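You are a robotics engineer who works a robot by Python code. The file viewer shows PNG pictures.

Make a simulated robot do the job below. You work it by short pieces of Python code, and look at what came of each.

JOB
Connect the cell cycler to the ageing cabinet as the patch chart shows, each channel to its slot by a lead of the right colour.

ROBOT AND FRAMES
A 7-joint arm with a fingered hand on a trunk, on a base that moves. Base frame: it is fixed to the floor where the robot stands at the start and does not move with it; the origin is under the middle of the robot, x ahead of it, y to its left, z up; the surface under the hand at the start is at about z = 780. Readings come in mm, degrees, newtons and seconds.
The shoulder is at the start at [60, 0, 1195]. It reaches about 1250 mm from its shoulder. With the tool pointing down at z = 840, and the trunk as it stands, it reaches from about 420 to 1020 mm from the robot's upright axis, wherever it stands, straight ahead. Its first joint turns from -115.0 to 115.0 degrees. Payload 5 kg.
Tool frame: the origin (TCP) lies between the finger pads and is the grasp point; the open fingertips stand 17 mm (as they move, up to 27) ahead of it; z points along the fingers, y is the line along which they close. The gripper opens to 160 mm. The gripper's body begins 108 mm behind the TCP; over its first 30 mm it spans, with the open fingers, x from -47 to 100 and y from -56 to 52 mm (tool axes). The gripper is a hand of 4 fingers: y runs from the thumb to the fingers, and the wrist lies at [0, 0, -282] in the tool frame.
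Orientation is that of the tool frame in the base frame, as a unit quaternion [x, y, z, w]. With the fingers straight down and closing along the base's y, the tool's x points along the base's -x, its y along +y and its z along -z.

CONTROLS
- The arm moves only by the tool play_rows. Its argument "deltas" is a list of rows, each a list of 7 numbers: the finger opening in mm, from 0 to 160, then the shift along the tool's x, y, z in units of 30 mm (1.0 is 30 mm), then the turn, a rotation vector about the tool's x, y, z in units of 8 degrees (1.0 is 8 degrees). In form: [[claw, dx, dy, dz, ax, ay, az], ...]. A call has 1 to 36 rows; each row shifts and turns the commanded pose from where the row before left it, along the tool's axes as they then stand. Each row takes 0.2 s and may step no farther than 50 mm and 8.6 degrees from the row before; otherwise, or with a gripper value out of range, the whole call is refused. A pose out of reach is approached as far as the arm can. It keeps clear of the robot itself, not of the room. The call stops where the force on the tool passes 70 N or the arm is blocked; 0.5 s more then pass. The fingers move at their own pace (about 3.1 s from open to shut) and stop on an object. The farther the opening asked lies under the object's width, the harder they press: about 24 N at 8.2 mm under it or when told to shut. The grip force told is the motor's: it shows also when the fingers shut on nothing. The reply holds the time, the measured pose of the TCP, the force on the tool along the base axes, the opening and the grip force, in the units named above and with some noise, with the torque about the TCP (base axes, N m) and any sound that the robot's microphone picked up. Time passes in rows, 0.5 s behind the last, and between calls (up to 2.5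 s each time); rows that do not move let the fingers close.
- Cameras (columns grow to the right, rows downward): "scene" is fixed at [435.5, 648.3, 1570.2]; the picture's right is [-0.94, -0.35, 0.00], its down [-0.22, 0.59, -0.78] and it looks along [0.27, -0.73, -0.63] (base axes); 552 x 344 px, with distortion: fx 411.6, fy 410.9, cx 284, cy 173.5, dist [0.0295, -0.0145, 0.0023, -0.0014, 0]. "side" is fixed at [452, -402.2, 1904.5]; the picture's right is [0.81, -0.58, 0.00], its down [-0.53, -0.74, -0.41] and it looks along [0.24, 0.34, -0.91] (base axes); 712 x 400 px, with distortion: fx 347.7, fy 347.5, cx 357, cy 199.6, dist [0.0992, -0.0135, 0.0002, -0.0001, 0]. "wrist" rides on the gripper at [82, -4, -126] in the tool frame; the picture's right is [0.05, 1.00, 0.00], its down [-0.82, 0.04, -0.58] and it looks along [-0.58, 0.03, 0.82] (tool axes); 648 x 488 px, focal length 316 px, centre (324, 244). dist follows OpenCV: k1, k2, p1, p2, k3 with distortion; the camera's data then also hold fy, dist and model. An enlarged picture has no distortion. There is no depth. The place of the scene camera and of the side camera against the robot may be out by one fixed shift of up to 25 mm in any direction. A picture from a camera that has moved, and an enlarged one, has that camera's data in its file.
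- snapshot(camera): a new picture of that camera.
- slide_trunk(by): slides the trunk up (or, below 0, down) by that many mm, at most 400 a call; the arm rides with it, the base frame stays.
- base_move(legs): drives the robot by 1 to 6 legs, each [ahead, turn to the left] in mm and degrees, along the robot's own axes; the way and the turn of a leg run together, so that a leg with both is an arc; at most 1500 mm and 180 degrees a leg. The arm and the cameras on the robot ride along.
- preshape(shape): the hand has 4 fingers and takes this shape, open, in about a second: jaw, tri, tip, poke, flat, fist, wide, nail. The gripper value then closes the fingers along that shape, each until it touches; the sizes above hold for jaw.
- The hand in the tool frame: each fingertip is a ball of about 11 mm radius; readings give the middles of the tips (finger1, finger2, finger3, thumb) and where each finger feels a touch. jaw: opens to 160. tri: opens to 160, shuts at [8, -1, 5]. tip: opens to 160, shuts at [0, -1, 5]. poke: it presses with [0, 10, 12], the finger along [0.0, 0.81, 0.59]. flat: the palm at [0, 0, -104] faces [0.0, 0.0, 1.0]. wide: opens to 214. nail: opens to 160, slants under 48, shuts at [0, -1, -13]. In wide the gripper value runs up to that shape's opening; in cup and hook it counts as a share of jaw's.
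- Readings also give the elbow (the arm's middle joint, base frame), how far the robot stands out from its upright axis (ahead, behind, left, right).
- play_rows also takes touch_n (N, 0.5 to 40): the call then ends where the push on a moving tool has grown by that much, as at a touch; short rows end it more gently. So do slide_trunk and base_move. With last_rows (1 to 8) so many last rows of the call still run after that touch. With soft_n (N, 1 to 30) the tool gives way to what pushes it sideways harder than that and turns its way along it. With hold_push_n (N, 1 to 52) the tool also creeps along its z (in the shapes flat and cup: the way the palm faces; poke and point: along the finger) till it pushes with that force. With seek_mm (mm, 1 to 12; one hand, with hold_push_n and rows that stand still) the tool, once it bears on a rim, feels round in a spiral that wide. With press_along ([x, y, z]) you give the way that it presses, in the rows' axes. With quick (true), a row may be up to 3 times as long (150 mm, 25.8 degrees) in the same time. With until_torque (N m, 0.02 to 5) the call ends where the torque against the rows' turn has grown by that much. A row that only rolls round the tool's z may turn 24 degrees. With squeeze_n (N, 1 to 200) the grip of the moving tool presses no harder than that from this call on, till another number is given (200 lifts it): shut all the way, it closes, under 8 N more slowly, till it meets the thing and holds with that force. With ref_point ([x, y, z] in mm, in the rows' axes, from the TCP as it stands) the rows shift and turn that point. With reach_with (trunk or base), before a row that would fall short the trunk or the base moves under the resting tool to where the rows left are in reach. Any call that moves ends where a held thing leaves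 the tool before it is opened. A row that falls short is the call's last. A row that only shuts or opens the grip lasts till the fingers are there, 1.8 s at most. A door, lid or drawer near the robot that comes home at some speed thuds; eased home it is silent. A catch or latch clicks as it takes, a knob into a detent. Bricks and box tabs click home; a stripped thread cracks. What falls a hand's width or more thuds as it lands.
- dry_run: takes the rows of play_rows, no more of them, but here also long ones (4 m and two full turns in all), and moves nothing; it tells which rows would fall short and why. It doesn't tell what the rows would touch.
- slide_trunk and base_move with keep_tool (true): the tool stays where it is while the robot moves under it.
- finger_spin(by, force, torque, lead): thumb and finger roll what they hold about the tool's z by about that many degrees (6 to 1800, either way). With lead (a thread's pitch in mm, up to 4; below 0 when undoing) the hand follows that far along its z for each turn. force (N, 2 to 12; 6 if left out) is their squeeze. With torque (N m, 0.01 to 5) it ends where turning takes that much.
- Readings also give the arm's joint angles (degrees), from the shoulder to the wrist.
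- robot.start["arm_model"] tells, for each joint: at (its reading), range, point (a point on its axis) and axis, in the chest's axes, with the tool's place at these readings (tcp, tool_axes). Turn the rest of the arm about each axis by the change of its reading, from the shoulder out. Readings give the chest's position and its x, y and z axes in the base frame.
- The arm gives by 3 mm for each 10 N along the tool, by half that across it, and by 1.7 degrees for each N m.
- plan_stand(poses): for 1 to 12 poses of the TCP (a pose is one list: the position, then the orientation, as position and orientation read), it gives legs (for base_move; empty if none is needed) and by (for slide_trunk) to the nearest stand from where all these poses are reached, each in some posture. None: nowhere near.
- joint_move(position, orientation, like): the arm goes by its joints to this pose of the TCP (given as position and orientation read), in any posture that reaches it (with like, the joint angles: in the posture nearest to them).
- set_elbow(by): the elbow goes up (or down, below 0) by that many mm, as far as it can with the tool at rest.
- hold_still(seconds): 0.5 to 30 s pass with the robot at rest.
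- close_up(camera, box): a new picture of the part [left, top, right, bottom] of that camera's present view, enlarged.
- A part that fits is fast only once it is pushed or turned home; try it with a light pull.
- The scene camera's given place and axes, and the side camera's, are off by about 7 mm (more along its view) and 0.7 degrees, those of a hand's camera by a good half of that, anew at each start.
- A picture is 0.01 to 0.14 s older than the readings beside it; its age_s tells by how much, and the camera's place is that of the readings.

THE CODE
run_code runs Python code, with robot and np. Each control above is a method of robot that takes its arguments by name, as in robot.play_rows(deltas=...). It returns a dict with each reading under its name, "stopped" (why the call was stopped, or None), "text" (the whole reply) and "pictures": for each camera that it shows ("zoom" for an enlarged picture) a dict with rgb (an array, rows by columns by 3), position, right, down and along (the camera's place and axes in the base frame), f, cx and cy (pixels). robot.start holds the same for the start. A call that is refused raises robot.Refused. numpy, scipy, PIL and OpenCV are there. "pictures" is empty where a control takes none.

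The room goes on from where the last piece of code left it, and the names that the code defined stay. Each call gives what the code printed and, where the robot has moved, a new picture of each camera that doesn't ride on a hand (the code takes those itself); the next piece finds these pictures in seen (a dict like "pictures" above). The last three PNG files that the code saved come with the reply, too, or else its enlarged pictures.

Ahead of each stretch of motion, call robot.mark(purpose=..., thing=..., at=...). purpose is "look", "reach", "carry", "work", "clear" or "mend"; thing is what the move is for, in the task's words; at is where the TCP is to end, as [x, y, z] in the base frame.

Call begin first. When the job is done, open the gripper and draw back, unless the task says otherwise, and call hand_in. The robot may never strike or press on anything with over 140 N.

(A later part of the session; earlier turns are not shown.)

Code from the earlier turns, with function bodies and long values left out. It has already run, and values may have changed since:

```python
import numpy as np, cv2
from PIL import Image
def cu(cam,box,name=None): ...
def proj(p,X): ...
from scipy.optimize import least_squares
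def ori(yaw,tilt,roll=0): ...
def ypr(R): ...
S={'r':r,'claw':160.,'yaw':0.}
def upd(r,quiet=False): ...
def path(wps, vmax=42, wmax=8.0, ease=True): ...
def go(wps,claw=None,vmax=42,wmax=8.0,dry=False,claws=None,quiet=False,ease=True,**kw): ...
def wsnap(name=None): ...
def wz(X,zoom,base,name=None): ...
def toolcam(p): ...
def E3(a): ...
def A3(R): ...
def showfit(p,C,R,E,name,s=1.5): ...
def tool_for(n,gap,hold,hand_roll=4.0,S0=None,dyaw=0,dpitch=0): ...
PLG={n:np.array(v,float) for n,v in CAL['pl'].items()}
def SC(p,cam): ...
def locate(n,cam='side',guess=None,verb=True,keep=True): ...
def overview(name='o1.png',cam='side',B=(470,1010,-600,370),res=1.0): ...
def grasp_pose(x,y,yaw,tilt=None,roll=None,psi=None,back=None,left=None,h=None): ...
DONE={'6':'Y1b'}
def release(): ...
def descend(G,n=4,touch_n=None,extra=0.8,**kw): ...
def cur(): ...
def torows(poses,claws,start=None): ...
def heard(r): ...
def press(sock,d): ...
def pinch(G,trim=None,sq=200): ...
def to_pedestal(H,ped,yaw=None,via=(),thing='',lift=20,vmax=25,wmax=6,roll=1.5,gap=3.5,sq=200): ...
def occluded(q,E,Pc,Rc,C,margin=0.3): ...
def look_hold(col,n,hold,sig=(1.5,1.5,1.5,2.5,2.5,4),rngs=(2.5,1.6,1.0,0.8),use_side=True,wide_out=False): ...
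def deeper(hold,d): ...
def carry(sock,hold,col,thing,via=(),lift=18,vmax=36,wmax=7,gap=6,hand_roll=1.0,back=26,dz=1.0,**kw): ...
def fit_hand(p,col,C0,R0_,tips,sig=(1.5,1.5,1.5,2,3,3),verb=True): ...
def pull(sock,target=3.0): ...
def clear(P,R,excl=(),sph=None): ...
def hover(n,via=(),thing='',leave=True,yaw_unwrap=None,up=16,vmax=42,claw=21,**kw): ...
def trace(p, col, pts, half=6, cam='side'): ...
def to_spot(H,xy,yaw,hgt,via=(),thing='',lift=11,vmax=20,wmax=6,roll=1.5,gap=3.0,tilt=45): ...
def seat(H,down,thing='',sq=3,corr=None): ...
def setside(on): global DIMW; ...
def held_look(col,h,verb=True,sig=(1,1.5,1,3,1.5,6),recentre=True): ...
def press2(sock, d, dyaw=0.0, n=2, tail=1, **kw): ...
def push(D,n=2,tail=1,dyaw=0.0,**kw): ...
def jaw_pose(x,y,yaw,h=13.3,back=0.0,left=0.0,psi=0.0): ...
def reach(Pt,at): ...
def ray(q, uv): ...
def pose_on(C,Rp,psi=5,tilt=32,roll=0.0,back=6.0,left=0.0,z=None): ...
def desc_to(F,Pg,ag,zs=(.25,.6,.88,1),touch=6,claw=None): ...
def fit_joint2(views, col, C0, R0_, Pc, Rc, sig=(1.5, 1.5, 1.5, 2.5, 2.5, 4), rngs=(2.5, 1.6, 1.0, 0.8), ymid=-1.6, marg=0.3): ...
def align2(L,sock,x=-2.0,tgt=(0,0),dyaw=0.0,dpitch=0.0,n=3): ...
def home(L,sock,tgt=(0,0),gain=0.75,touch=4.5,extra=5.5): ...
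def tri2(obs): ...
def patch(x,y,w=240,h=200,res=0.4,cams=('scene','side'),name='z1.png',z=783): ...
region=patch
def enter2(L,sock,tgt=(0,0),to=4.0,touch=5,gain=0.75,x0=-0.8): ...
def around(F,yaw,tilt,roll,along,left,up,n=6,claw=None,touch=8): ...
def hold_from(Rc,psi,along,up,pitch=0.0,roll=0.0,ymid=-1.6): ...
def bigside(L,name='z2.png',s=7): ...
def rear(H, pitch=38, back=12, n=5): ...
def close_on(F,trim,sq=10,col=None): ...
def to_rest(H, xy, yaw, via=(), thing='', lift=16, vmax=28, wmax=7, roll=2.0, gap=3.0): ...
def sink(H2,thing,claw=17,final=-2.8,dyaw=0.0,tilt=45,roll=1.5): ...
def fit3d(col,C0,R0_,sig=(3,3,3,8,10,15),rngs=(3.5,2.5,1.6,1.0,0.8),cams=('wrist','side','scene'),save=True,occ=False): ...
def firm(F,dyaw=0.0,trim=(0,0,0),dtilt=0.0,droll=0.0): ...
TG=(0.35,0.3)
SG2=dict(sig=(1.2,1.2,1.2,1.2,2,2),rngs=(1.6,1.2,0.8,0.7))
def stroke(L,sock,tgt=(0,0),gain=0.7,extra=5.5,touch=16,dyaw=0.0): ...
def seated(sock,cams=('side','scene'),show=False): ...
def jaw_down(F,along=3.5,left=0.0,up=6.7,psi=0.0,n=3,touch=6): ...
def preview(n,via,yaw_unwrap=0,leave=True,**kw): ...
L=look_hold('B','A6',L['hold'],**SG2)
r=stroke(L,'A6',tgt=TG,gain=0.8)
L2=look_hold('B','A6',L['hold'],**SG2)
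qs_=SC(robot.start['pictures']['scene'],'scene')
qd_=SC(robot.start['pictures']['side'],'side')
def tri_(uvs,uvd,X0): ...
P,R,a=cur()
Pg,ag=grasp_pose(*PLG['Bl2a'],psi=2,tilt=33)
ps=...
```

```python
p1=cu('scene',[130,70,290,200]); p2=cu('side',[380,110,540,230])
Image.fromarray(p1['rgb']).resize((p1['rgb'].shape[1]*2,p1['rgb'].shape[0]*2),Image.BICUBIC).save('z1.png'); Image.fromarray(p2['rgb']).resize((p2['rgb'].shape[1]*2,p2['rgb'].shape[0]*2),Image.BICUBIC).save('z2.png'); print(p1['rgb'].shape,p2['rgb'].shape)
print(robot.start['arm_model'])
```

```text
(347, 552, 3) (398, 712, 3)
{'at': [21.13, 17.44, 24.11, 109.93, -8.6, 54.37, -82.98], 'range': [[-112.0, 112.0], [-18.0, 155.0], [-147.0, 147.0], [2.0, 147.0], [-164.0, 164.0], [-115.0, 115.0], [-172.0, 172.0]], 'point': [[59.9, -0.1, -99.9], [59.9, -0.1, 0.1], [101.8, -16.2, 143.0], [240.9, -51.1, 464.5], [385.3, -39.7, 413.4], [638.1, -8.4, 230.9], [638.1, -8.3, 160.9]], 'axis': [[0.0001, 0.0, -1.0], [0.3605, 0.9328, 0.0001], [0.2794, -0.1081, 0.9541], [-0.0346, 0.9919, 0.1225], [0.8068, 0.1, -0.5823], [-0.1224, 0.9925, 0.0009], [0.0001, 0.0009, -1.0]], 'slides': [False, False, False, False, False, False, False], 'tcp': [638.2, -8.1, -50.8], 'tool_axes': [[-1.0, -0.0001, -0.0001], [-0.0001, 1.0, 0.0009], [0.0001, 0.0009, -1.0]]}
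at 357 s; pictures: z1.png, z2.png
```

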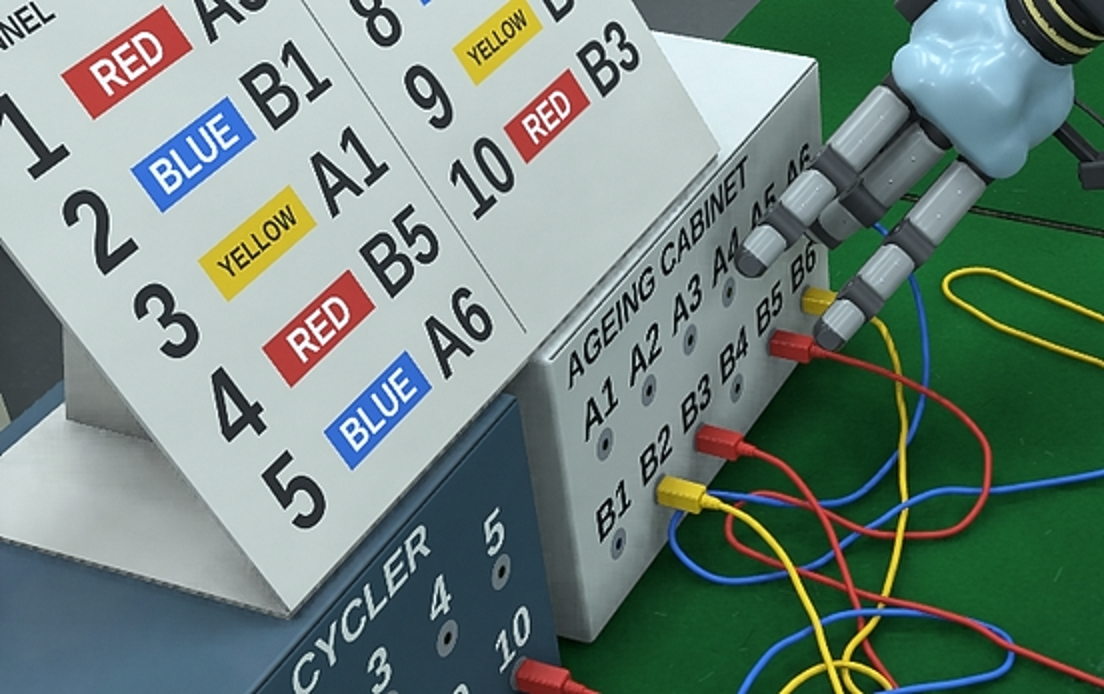

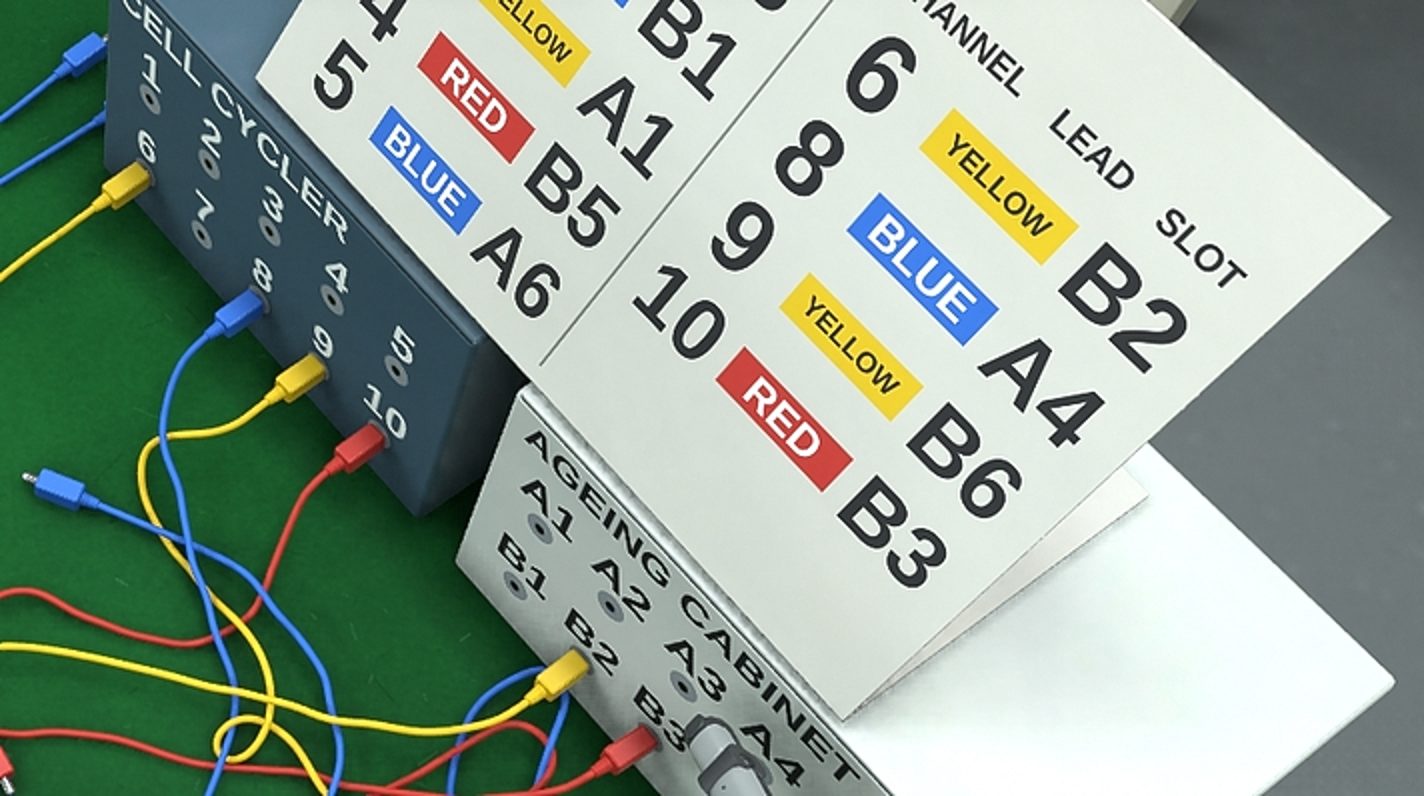

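```python
def wrist_gap(P,R):
    W=P+R@[0,0,-282]; n=np.array([-np.cos(np.radians(29)),0,np.sin(np.radians(29))])
    return float((W-[935,0,967])@n) if W[2]>940 else float(928-W[0])
via=[[835,-370,935,15,42,0.8],[790,-170,915,65,38,0.5],[782,-10,868,112,34,0.2]]
kw=dict(psi=2,tilt=33,roll=0.0,left=1.8)
print(preview('Bl2a',via,**kw)); Pg,ag=grasp_pose(*PLG['Bl2a'],**kw); print(wrist_gap(Pg,ori(*ag)),Pg+ori(*ag)@[30,124,-14],Pg+ori(*ag)@[36.9,136,-11])
G=hover('Bl2a',via,'blue lead of channel 8, plug for slot A4',**kw)
Image.fromarray(np.hstack([seated('A6'),seated('B5')])).save('z2.png')
```

```text
((44.4, 'A6', 0), 19)
94.16173059006702 [696.36 -59.29 795.43] [688.48 -69.25 789.16]
rows 19 least clearance (23.3, 'R1a', 6) at grasp [(17.2, 'R1a', 6), (22.7, '8', 2), (28.8, '8', 2)]
t 361.5 P [781.5  31.9 817. ] ypr [122.62  33.03  -0.08] F [1.0, -0.3, 0.3] M [0.01, -0.03, -0.02] w 20.8 g 0.1 stop None
pinch vs plug centre (along, left, up) [-6.85  6.83 25.87] ball height 32.2 psi 2.3 tilt, roll [33.    0.08] n 44 C [782.3   44.34 787.  ]
A6 face-socket [-0.53  0.06  0.3 ] ypr [ 0.79 -2.19 -2.22] edges [54, 16]
B5 face-socket [-0.36 -0.   -0.08] ypr [ 2.01 -1.52  0.57] edges [53, 58]
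at 361 s; pictures: scene, side, z1.png, z2.png
```

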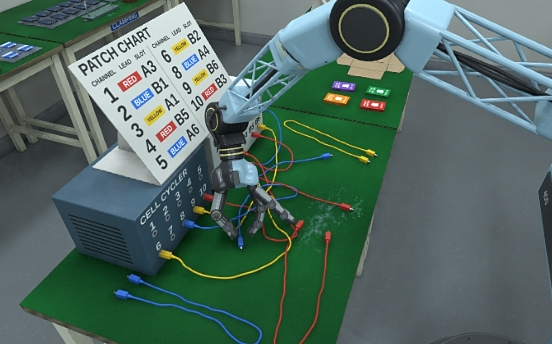

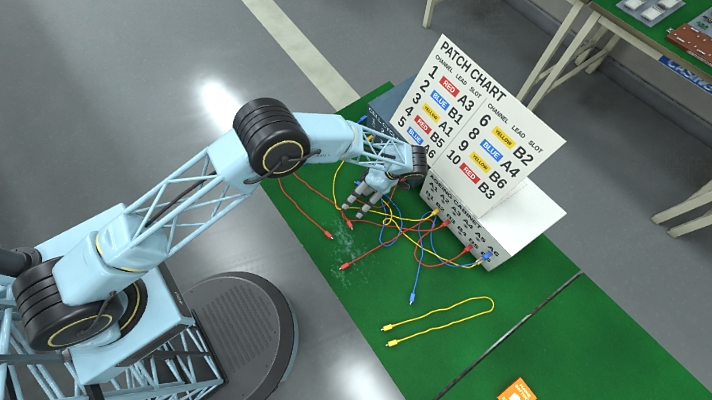

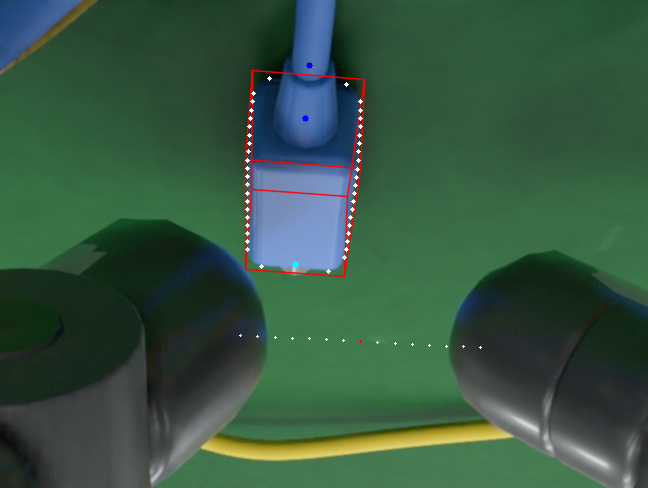

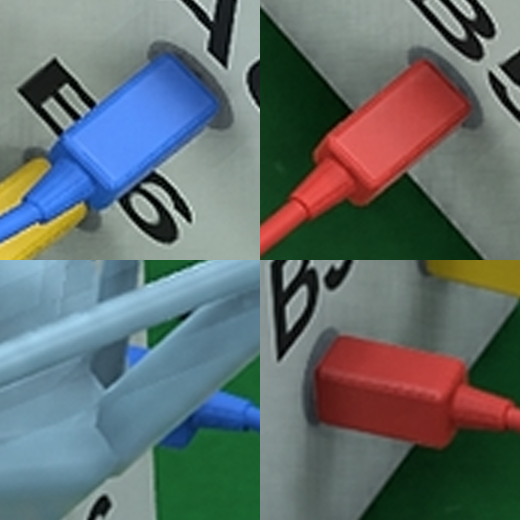

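```python
G=descend(G,n=5,extra=1.7,left=1.3,back=6.8)
```

```text
t 363.0 P [787.8  36.4 800.2] ypr [122.42  33.07  -0.39] F [0.9, -0.2, 4.5] M [0.12, -0.11, -0.01] w 21.1 g 0.1 stop None
shift [  4.68   2.89 -19.22] touch [None, None, None, [7.6, -24.9, 19.4]]
pinch vs plug centre (along, left, up) [-6.48 -0.02  8.33] ball height 14.7 psi 1.7 tilt, roll [33.19 -0.34] n 42 C [782.03  44.82 787.39]
at 363 s; pictures: scene, side, z1.png
```

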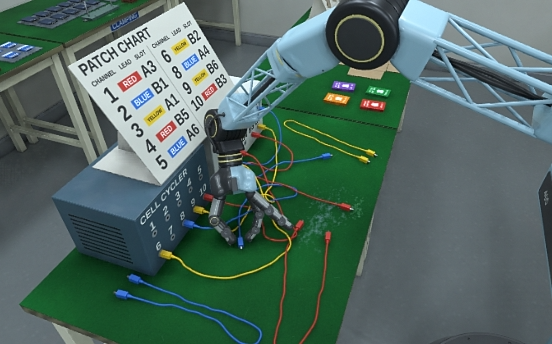

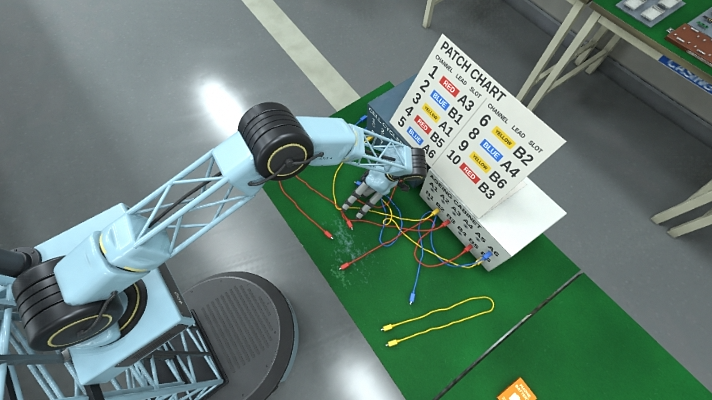

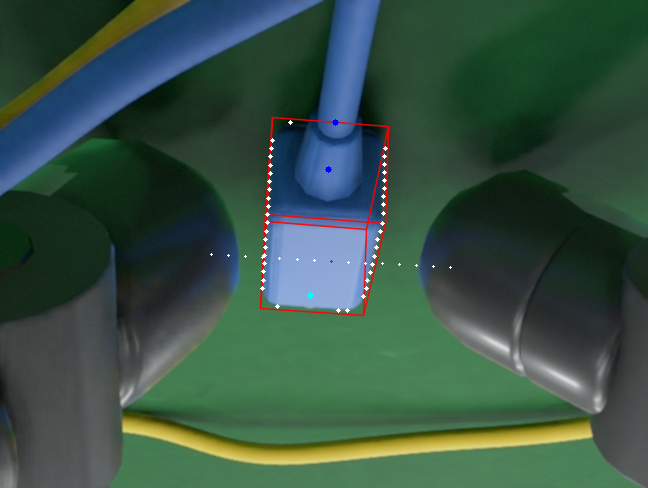

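```python
H=pinch(G,(0,1.6,-0.8),sq=10)
```

```text
t 364.9 P [786.   35.7 800.9] ypr [122.3   33.04  -0.25] F [1.2, 1.1, 10.1] M [-0.11, 0.04, -0.02] w 8.5 g 9.9 stop None
[[30.2, 114.9, -6.7], [0.1, 10.5, 4.5], [-30.1, 110.6, -3.8], [0.7, -19.9, 4.1]] [[35.1, 115.5, 1.1], [1.3, 2.7, 5.5], None, [4.2, -16.2, 11.7]]
held: pinch vs plug [-6.72  3.89  7.49] plug ypr [118.99   0.64  10.34] psi 3.5 edge offsets thumb/finger 2.37 -0.10 n 26
at 365 s; pictures: scene, side, z1.png
```

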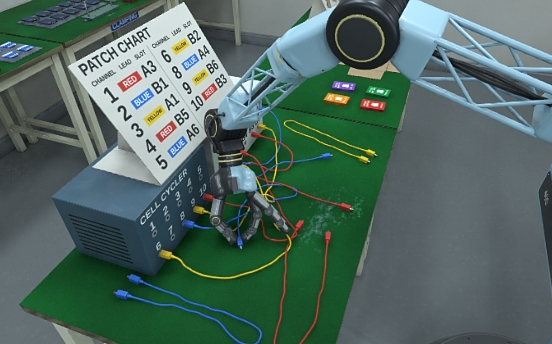

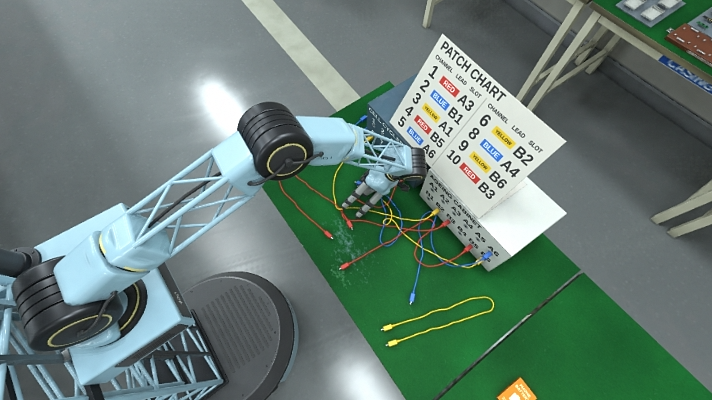

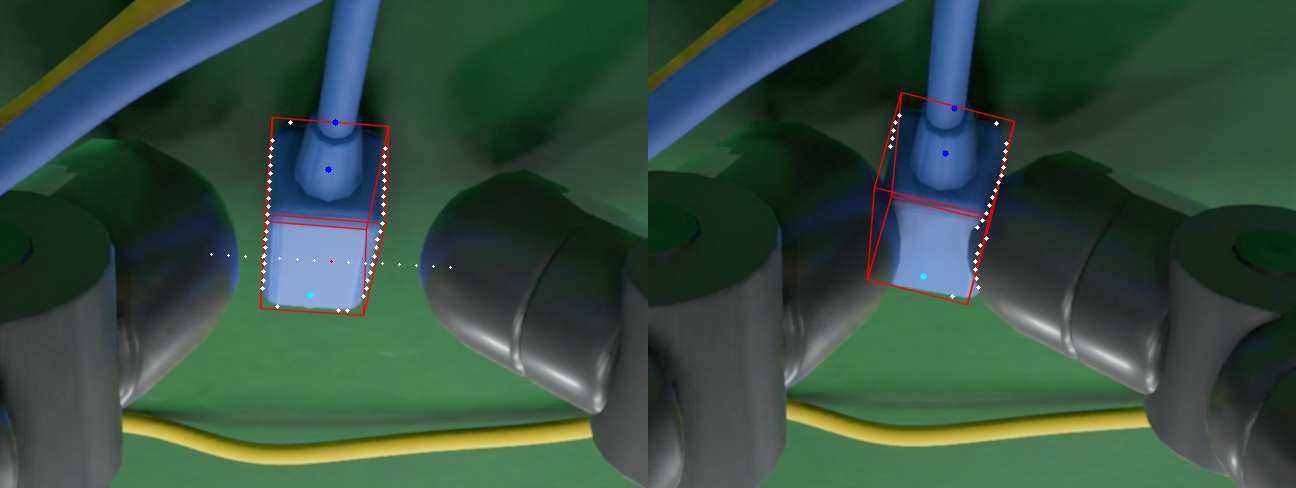

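```python
th='blue lead of channel 8, plug for slot A4'
H2=to_rest(H,[661.5,-61.0],190,[[735,0,832,155,34,1.0]],th,lift=20,vmax=22,wmax=6)
if H2:
    Image.fromarray(np.hstack([H2['im'],H2['raw']])).save('z2.png'); print('wrist gap',wrist_gap(H2['Pc'],H2['Rc']))
    if abs(H2['d'][2]-7.6)<2.5 and np.linalg.norm(H2['pt'][:2]-H2['xy'])<7 and S['r']['grip_width']>4: F=sink(H2,th,roll=2.5,final=-2.8,tilt=43)
```

```text
t 369.1 P [663.9 -66.  814. ] ypr [-166.58   33.24    2.  ] F [1.0, 0.7, 2.1] M [0.02, 0.03, 0.02] w 8.0 g 4.1 stop None
15 [665.86 -63.33 814.84] [[30.2, 110.7, -3.0], [-0.5, 11.7, 6.6], [-29.9, 102.2, 0.8], [-0.6, -18.3, 4.1]] [None, [0.9, 3.9, 6.8], None, [1.1, -8.2, 6.8]]
held: pinch vs plug [-6.56  2.43  8.13] plug ypr [-169.23   -0.05    7.95] psi 2.6 edge offsets thumb/finger 2.46 1.09 n 21
pinch point [660.15 -64.12 799.65] error [-1.35 -3.12]
wrist gap 146.57850876865376
t 370.6 P [666.6 -58.9 810.5] ypr [-166.62   42.84    2.66] F [-0.5, 0.3, 1.4] M [-0.01, -0.03, -0.02] w 16.4 g 0.1 stop None
[[29.6, 109.6, -2.8], [0.6, 16.0, 6.8], [-29.9, 102.2, 0.8], [1.0, -22.3, 5.2]] [None, [5.5, 13.7, 18.4], None, None]
C [654.68 -58.09 799.52] ypr [-172.88   -1.67   -1.46] edges [38] fit [ 0.66 -4.13  0.08 -3.65 -1.67 -1.46]
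pinch vs plug [-7.    0.64  6.33] psi 6.3
at 371 s; pictures: scene, side, z2.png, z1.png
```

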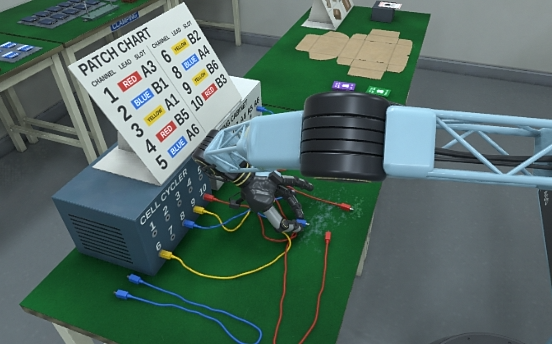

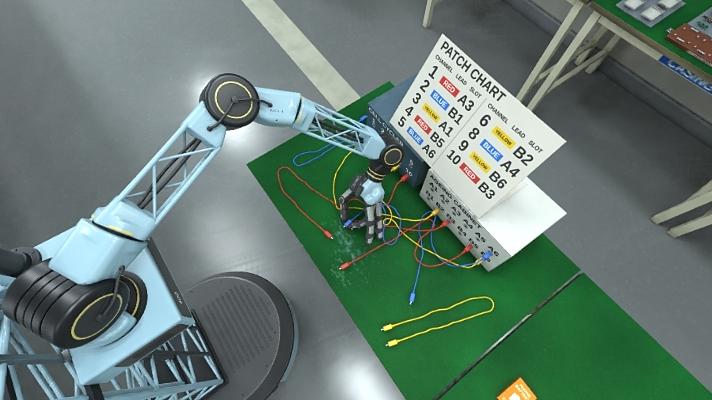

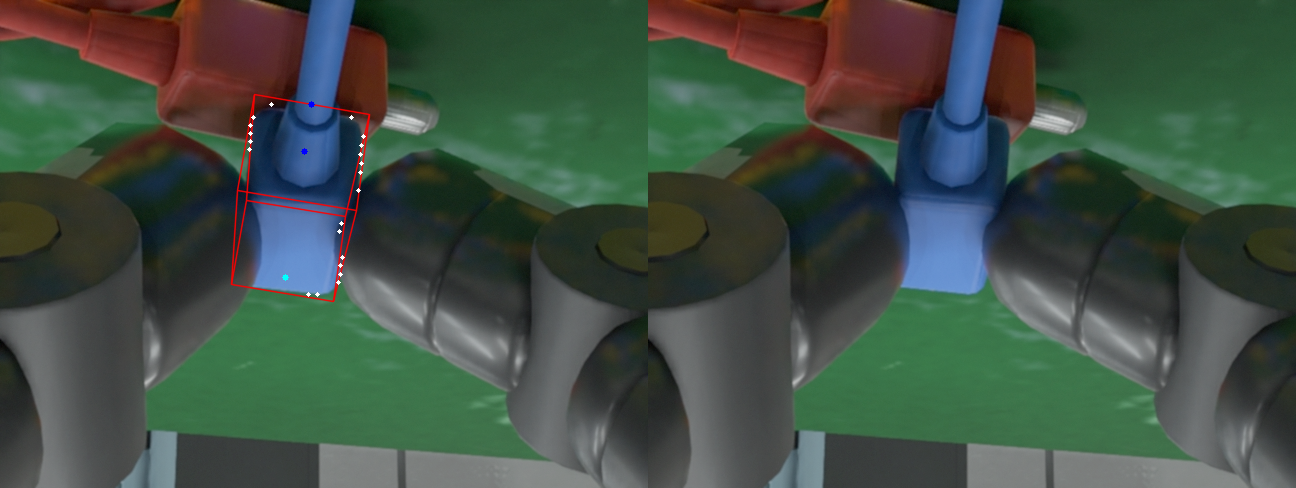

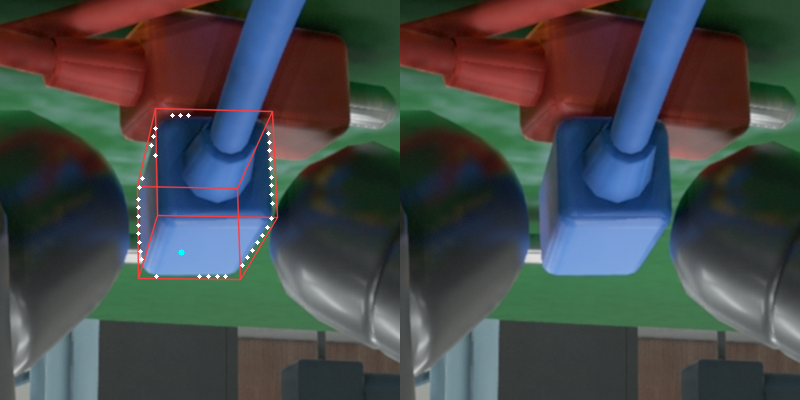

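```python
Pc,Rc=F['Pc'],F['Rc']; Rp=F['Rp']
ps=[(Pc+Rp@np.array(d),Rc) for d in ([0.3,2.2,0.0],[0.5,3.6,-1.0],[0.5,3.6,-2.4],[0.5,3.4,-3.6])]
r=upd(robot.play_rows(deltas=torows(ps,[20]*4,(Pc,Rc)),touch_n=6)); S['claw']=20; print(r['fingertips'],r.get('touch'))
F=fit3d('B',F['C']+Rp@[0,1,0],F['Rp'],sig=(2,2,1.5,6,4,5),cams=('wrist',))
pin=F['Pc']+F['Rc']@[0,-1.2,5]; print(F['Rp'].T@(pin-F['C']),'psi',(ypr(F['Rc'])[0]-A3(F['Rp'])[0]+180)%360-180)
```

```text
t 371.8 P [666.  -62.1 804.3] ypr [-166.51   42.84    2.62] F [-0.1, 0.6, 1.2] M [0.0, 0.0, 0.01] w 18.9 g 0.1 stop None
[[30.3, 119.8, -10.9], [0.4, 20.8, 8.1], [-30.6, 117.8, -9.4], [-0.6, -22.5, 4.0]] [None, [5.0, 17.7, 16.0], None, [7.2, -16.4, 10.5]]
C [657.52 -61.1  797.38] ypr [-168.45   -2.62   -0.32] edges [39] fit [-2.51  2.39 -1.98  4.4  -1.06  1.26]
[-5.01  2.38  2.21] psi 1.9358402746862282
at 372 s; pictures: scene, side, z1.png
```

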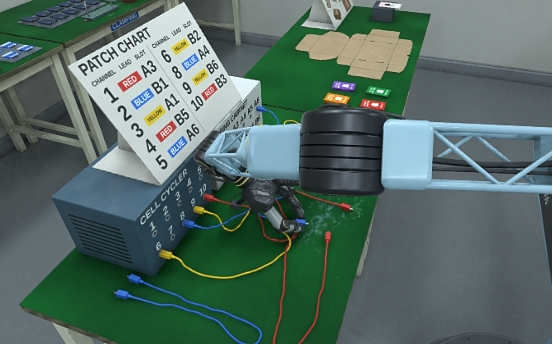

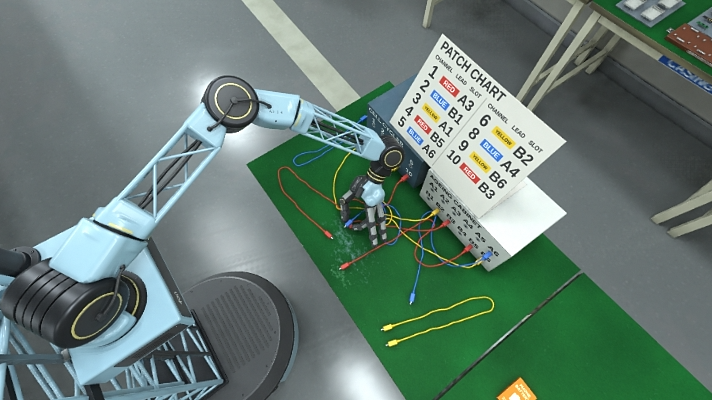

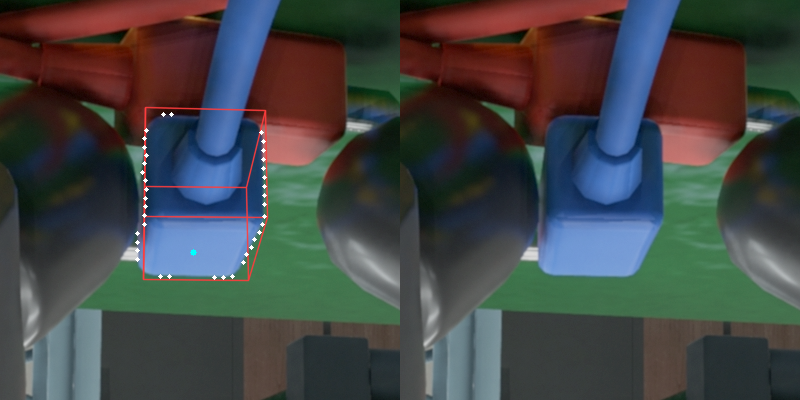

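```python
Pc,Rc=F['Pc'],F['Rc']; Rp=E3([-170,0,0]); pin=Pc+Rc@[0,-1.2,5]; a=ypr(Rc); ps=[]
for d,dy in (([-0.8,-0.4,1.6],1.2),([-1.8,-1.0,2.8],2.5),([-1.8,-1.0,2.8],2.5)):
    R_=ori(a[0]+dy,a[1],a[2]); ps.append((pin+Rp@np.array(d)-R_@[0,-1.2,5],R_))
r=upd(robot.play_rows(deltas=torows(ps,[20,20,16],(Pc,Rc)))); S['claw']=16; print(r['fingertips'],r.get('touch'))
F=fit3d('B',F['C'],E3([-171,-2,0]),sig=(2,2,1.5,4,4,4),cams=('wrist',))
pin=F['Pc']+F['Rc']@[0,-1.2,5]; print(F['Rp'].T@(pin-F['C']),'psi',(ypr(F['Rc'])[0]-A3(F['Rp'])[0]+180)%360-180)
```

```text
t 373.3 P [669.7 -59.4 805.8] ypr [-163.8    42.91    2.55] F [0.5, 0.5, 0.4] M [-0.01, -0.01, -0.02] w 16.2 g 0.2 stop None
[[30.2, 124.0, -13.9], [-0.2, 17.4, 4.9], [-30.1, 124.1, -14.0], [0.2, -21.0, 4.4]] None
C [657.18 -61.05 798.01] ypr [-164.65   -2.62   -0.23] edges [36] fit [ 0.35 -0.11  0.62  6.35 -0.63 -0.01]
[-6.83  0.31  3.81] psi 0.8103376057137837
at 373 s; pictures: scene, side, z1.png
```

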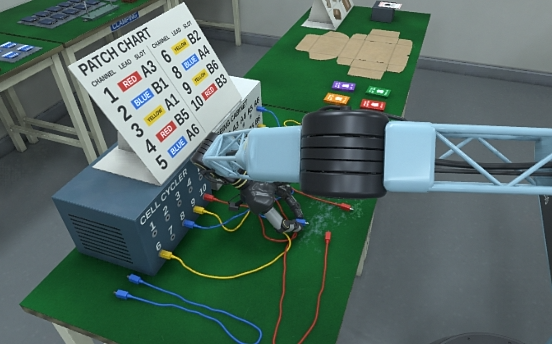

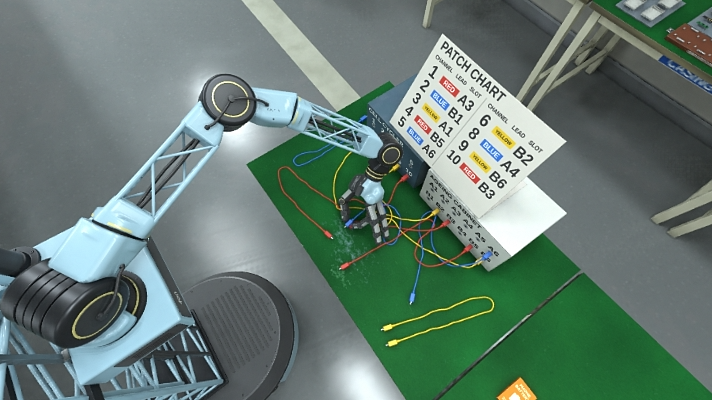

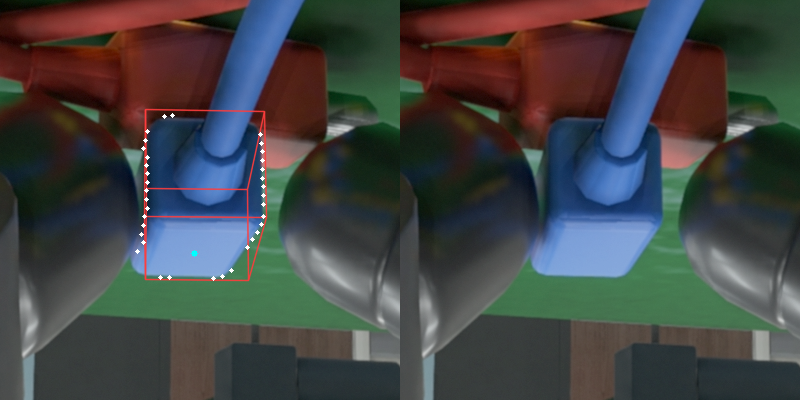

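```python
F['Rp']=E3([-171,-2.6,0]); hold=firm(F,0,(0,0,0))
```

```text
t 374.4 P [669.  -61.3 807.3] ypr [-163.77   42.89    2.66] F [-0.5, -1.6, 3.4] M [-0.01, 0.05, -0.01] w 8.5 g 23.5 stop None
[[29.7, 122.0, -13.6], [-0.4, 13.8, 6.4], [-30.5, 121.3, -11.7], [0.4, -15.5, 4.0]] [None, [1.8, 7.8, 8.8], None, [0.5, -8.7, 6.1]]
at 374 s; pictures: scene, side, z2.png
```

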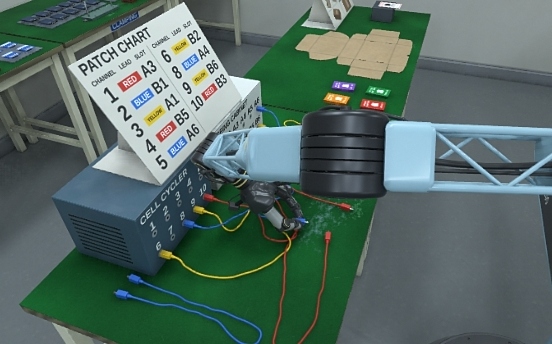

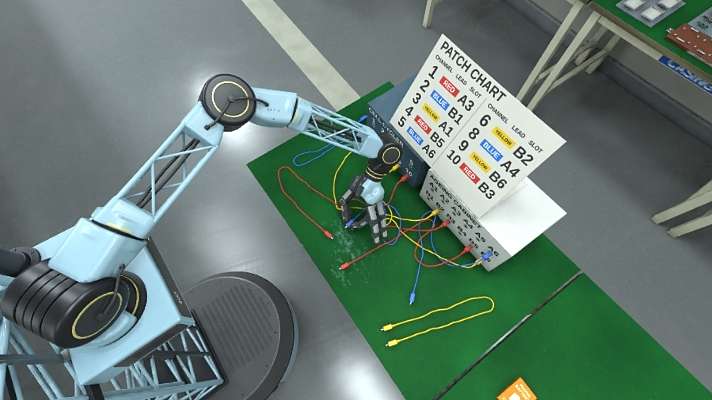

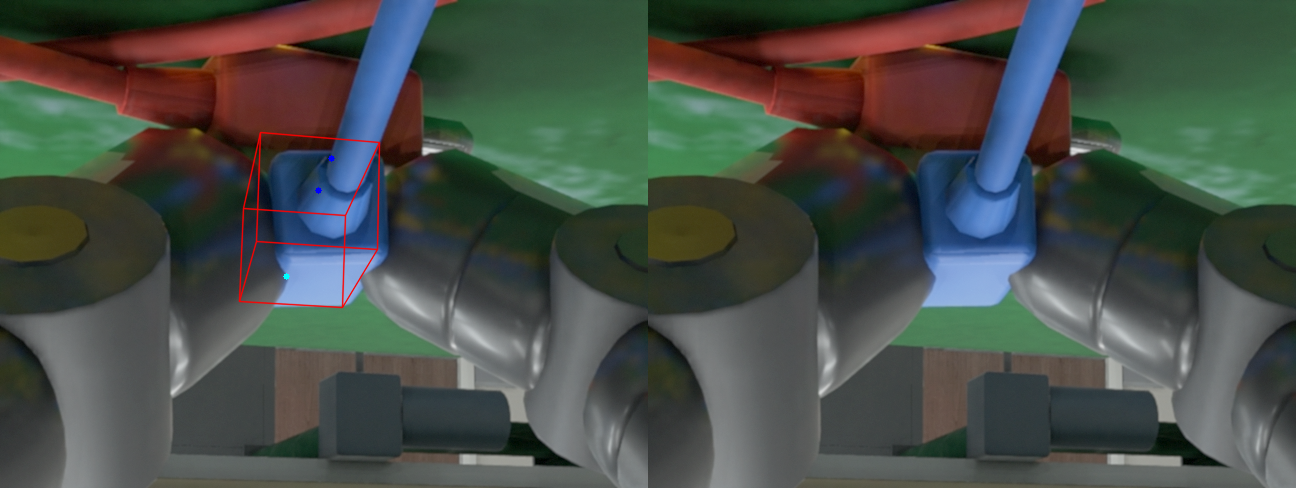

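```python
print(S['r']['joint angles'],S['r']["joints allow a turn about the tool's z of"],cur()[2])
wp=wsnap(); Pc,Rc=toolcam(wp)
hold1=hold_from(Rc,6.5,-5.5,3.0,-1.0,1.5,ymid=-1.5)
Pt,Rt=tool_for('A4',7,hold1,hand_roll=1.0); at=ypr(Rt); Pt=Pt+[0,0,0.5]; print(Pt,at); P,R,a=cur()
a2=at+[360,0,0]
ccw=[[*(P+[0,0,22]),*a],[675,-130,868,235,42,2],[720,-230,890,285,42,1.5],[810,-300,900,342,43,1.2],[*(Pt+[-20,0,1]),*a2],[*Pt,*a2]]
cw=[[*(P+[0,0,22]),*a],[690,-110,880,150,42,2],[745,-200,905,85,42,1.5],[815,-290,903,25,43,1.2],[*(Pt+[-20,0,1]),*at],[*Pt,*at]]
for w in (ccw,cw): print(go(w,dry=True,vmax=36,wmax=7)); print(min(clear(p_,R_,['Bl2a'])[0] for p_,R_ in path(w,36,7)[3:]),min(wrist_gap(p_,R_) for p_,R_ in path(w,36,7)))
```

```text
[-28.9, 80.8, -52.5, 75.8, -145.8, -85.4, -130.8] [240.0, -50.0] [196.23  42.89   2.66]
[ 891.54 -308.76  898.23] [ 6.83 41.83  1.  ]
('would fall short: row 11, 12, 13, 14, 15, 16, 17, 18, 19, 20, 21, 22, 23, 24, 25, 26, 27 (row 11: joint 5, 7 at its end (1 is at the shoulder); short by 17.0 mm and 7.0 degrees; another posture of the arm reaches the last pose; with reach_with the robot looks for a place from which the rows are in reach)\nfingertips at the last pose, as now bent (base frame): [[848.0, -194.0, 887.0], [893.0, -294.0, 893.0], [893.0, -191.0, 927.0], [894.0, -324.0, 895.0]]', 28)
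(20.1, 'cabinet', 0) 103.32982898808984
('every row is in reach\nfingertips at the last pose, as now bent (base frame): [[848.0, -194.0, 887.0], [893.0, -294.0, 893.0], [892.0, -191.0, 927.0], [894.0, -324.0, 895.0]]', 31)
(20.1, 'cabinet', 0) 103.27714708905835
at 374 s; pictures: scene, side
```

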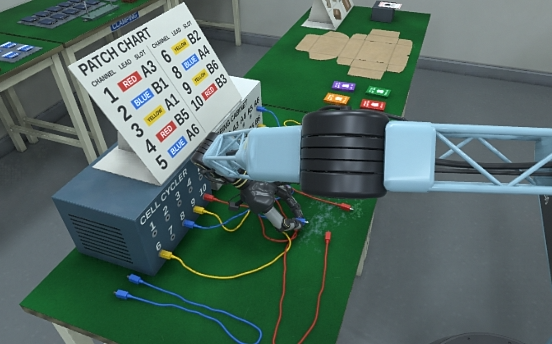

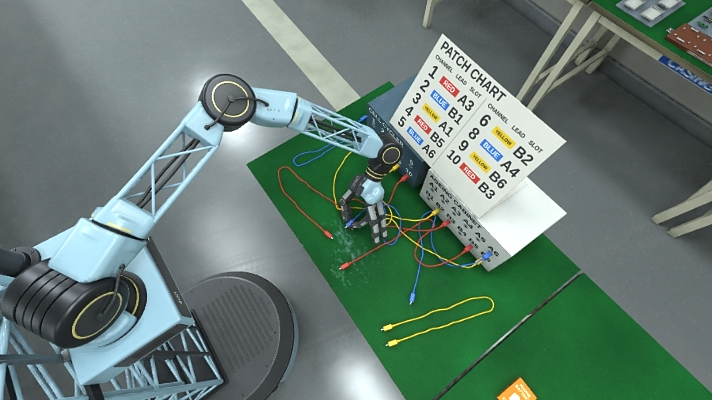

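```python
robot.mark(purpose='carry',thing='blue lead of channel 8, plug to slot A4',at=[float(x) for x in Pt])
w=[[*(P+[0,0,22]),*a],[690,-85,880,145,42,2],[775,-205,903,50,42,1.4]]
r=go(w,vmax=36,wmax=7,squeeze_n=200); print(r.get('touch'),r['fingertips'])
region(770,-110,w=380,h=300,name='z1.png')
wp=wsnap(); Image.fromarray(wp['rgb']).save('z2.png')
```

```text
t 379.8 P [ 772.8 -204.5  901.7] ypr [50.06 41.92  1.73] F [0.0, 0.3, 0.6] M [0.01, 0.0, 0.01] w 8.1 g 10.9 stop None
[None, [-0.4, 6.9, 5.9], None, [-0.2, -5.7, 5.0]] [[29.9, 92.7, 5.1], [-0.1, 14.5, 5.1], [-30.2, 93.0, 4.6], [0.5, -14.9, 3.5]]
at 382 s; pictures: scene, side, z1.png, z2.png
```

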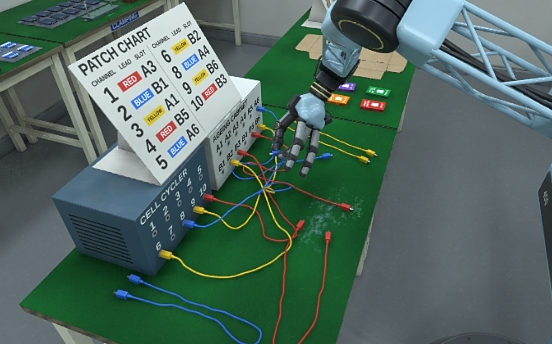

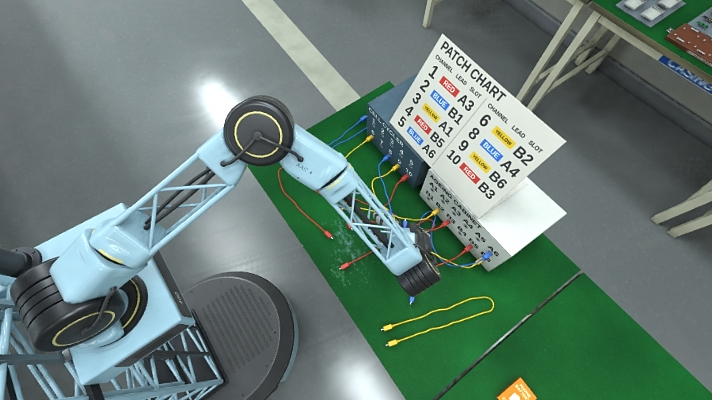

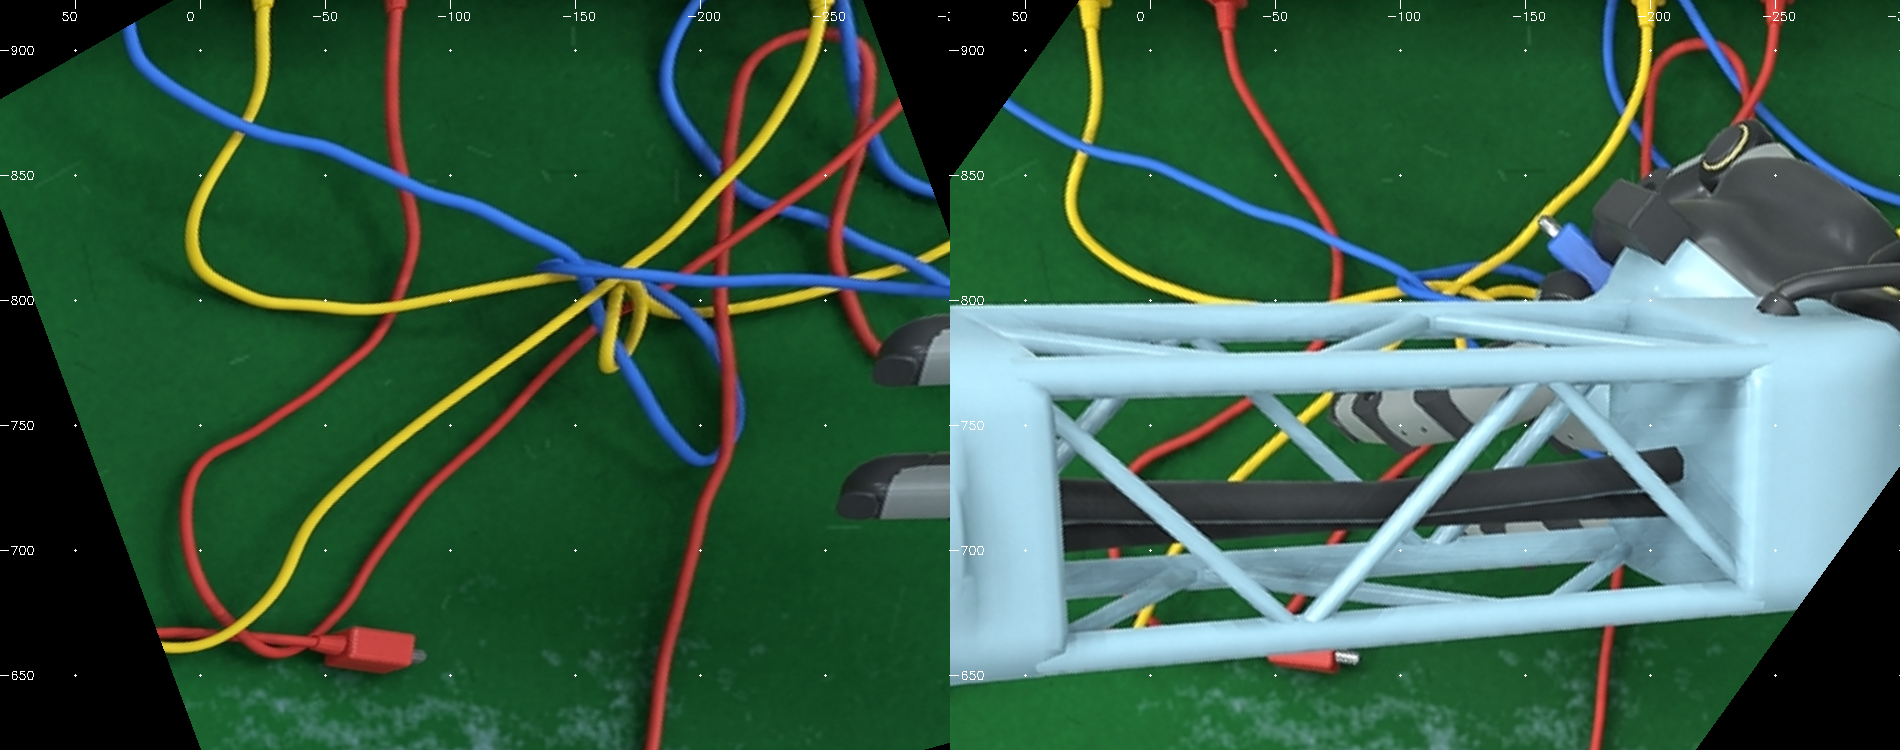

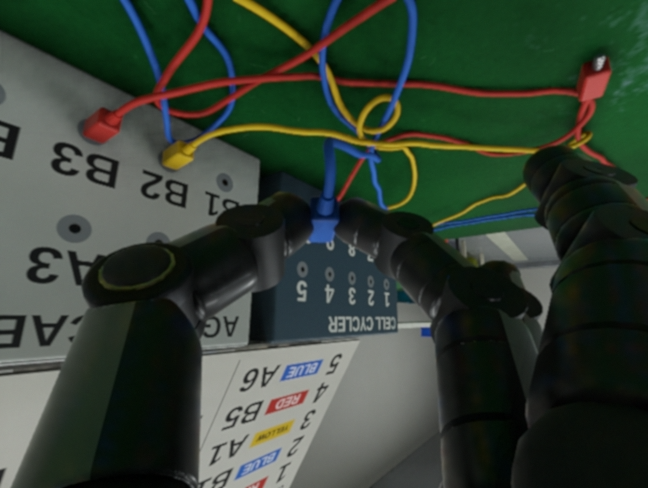

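```python
w=[[785,-275,903,28,42,1.2],[815,-325,901,12,42,1.0]]
r=go(w,vmax=22,wmax=7,squeeze_n=30,touch_n=4); print(r.get('touch'),r['fingertips'])
region(790,-150,w=380,h=260,name='z1.png')
wp=wsnap(); Pc,Rc=toolcam(wp); a1=wz(Pc+Rc@[0,0,8],4,wp); Image.fromarray(np.hstack([wp['rgb'],showfit(a1,Pc+Rc@hold1[0],Rc@hold1[1],[],None,s=1)])).save('z2.png')
```

```text
t 390.2 P [ 815.9 -327.1  903.1] ypr [11.86 42.3   1.08] F [-0.9, 1.2, 0.1] M [0.02, -0.03, -0.01] w 7.7 g 10.8 stop None
[None, [0.2, 8.3, 5.5], None, [-0.1, -4.7, 3.9]] [[29.8, 94.4, 5.2], [-0.1, 14.5, 5.1], [-30.2, 94.4, 5.0], [0.5, -14.9, 3.5]]
at 392 s; pictures: scene, side, z1.png, z2.png
```

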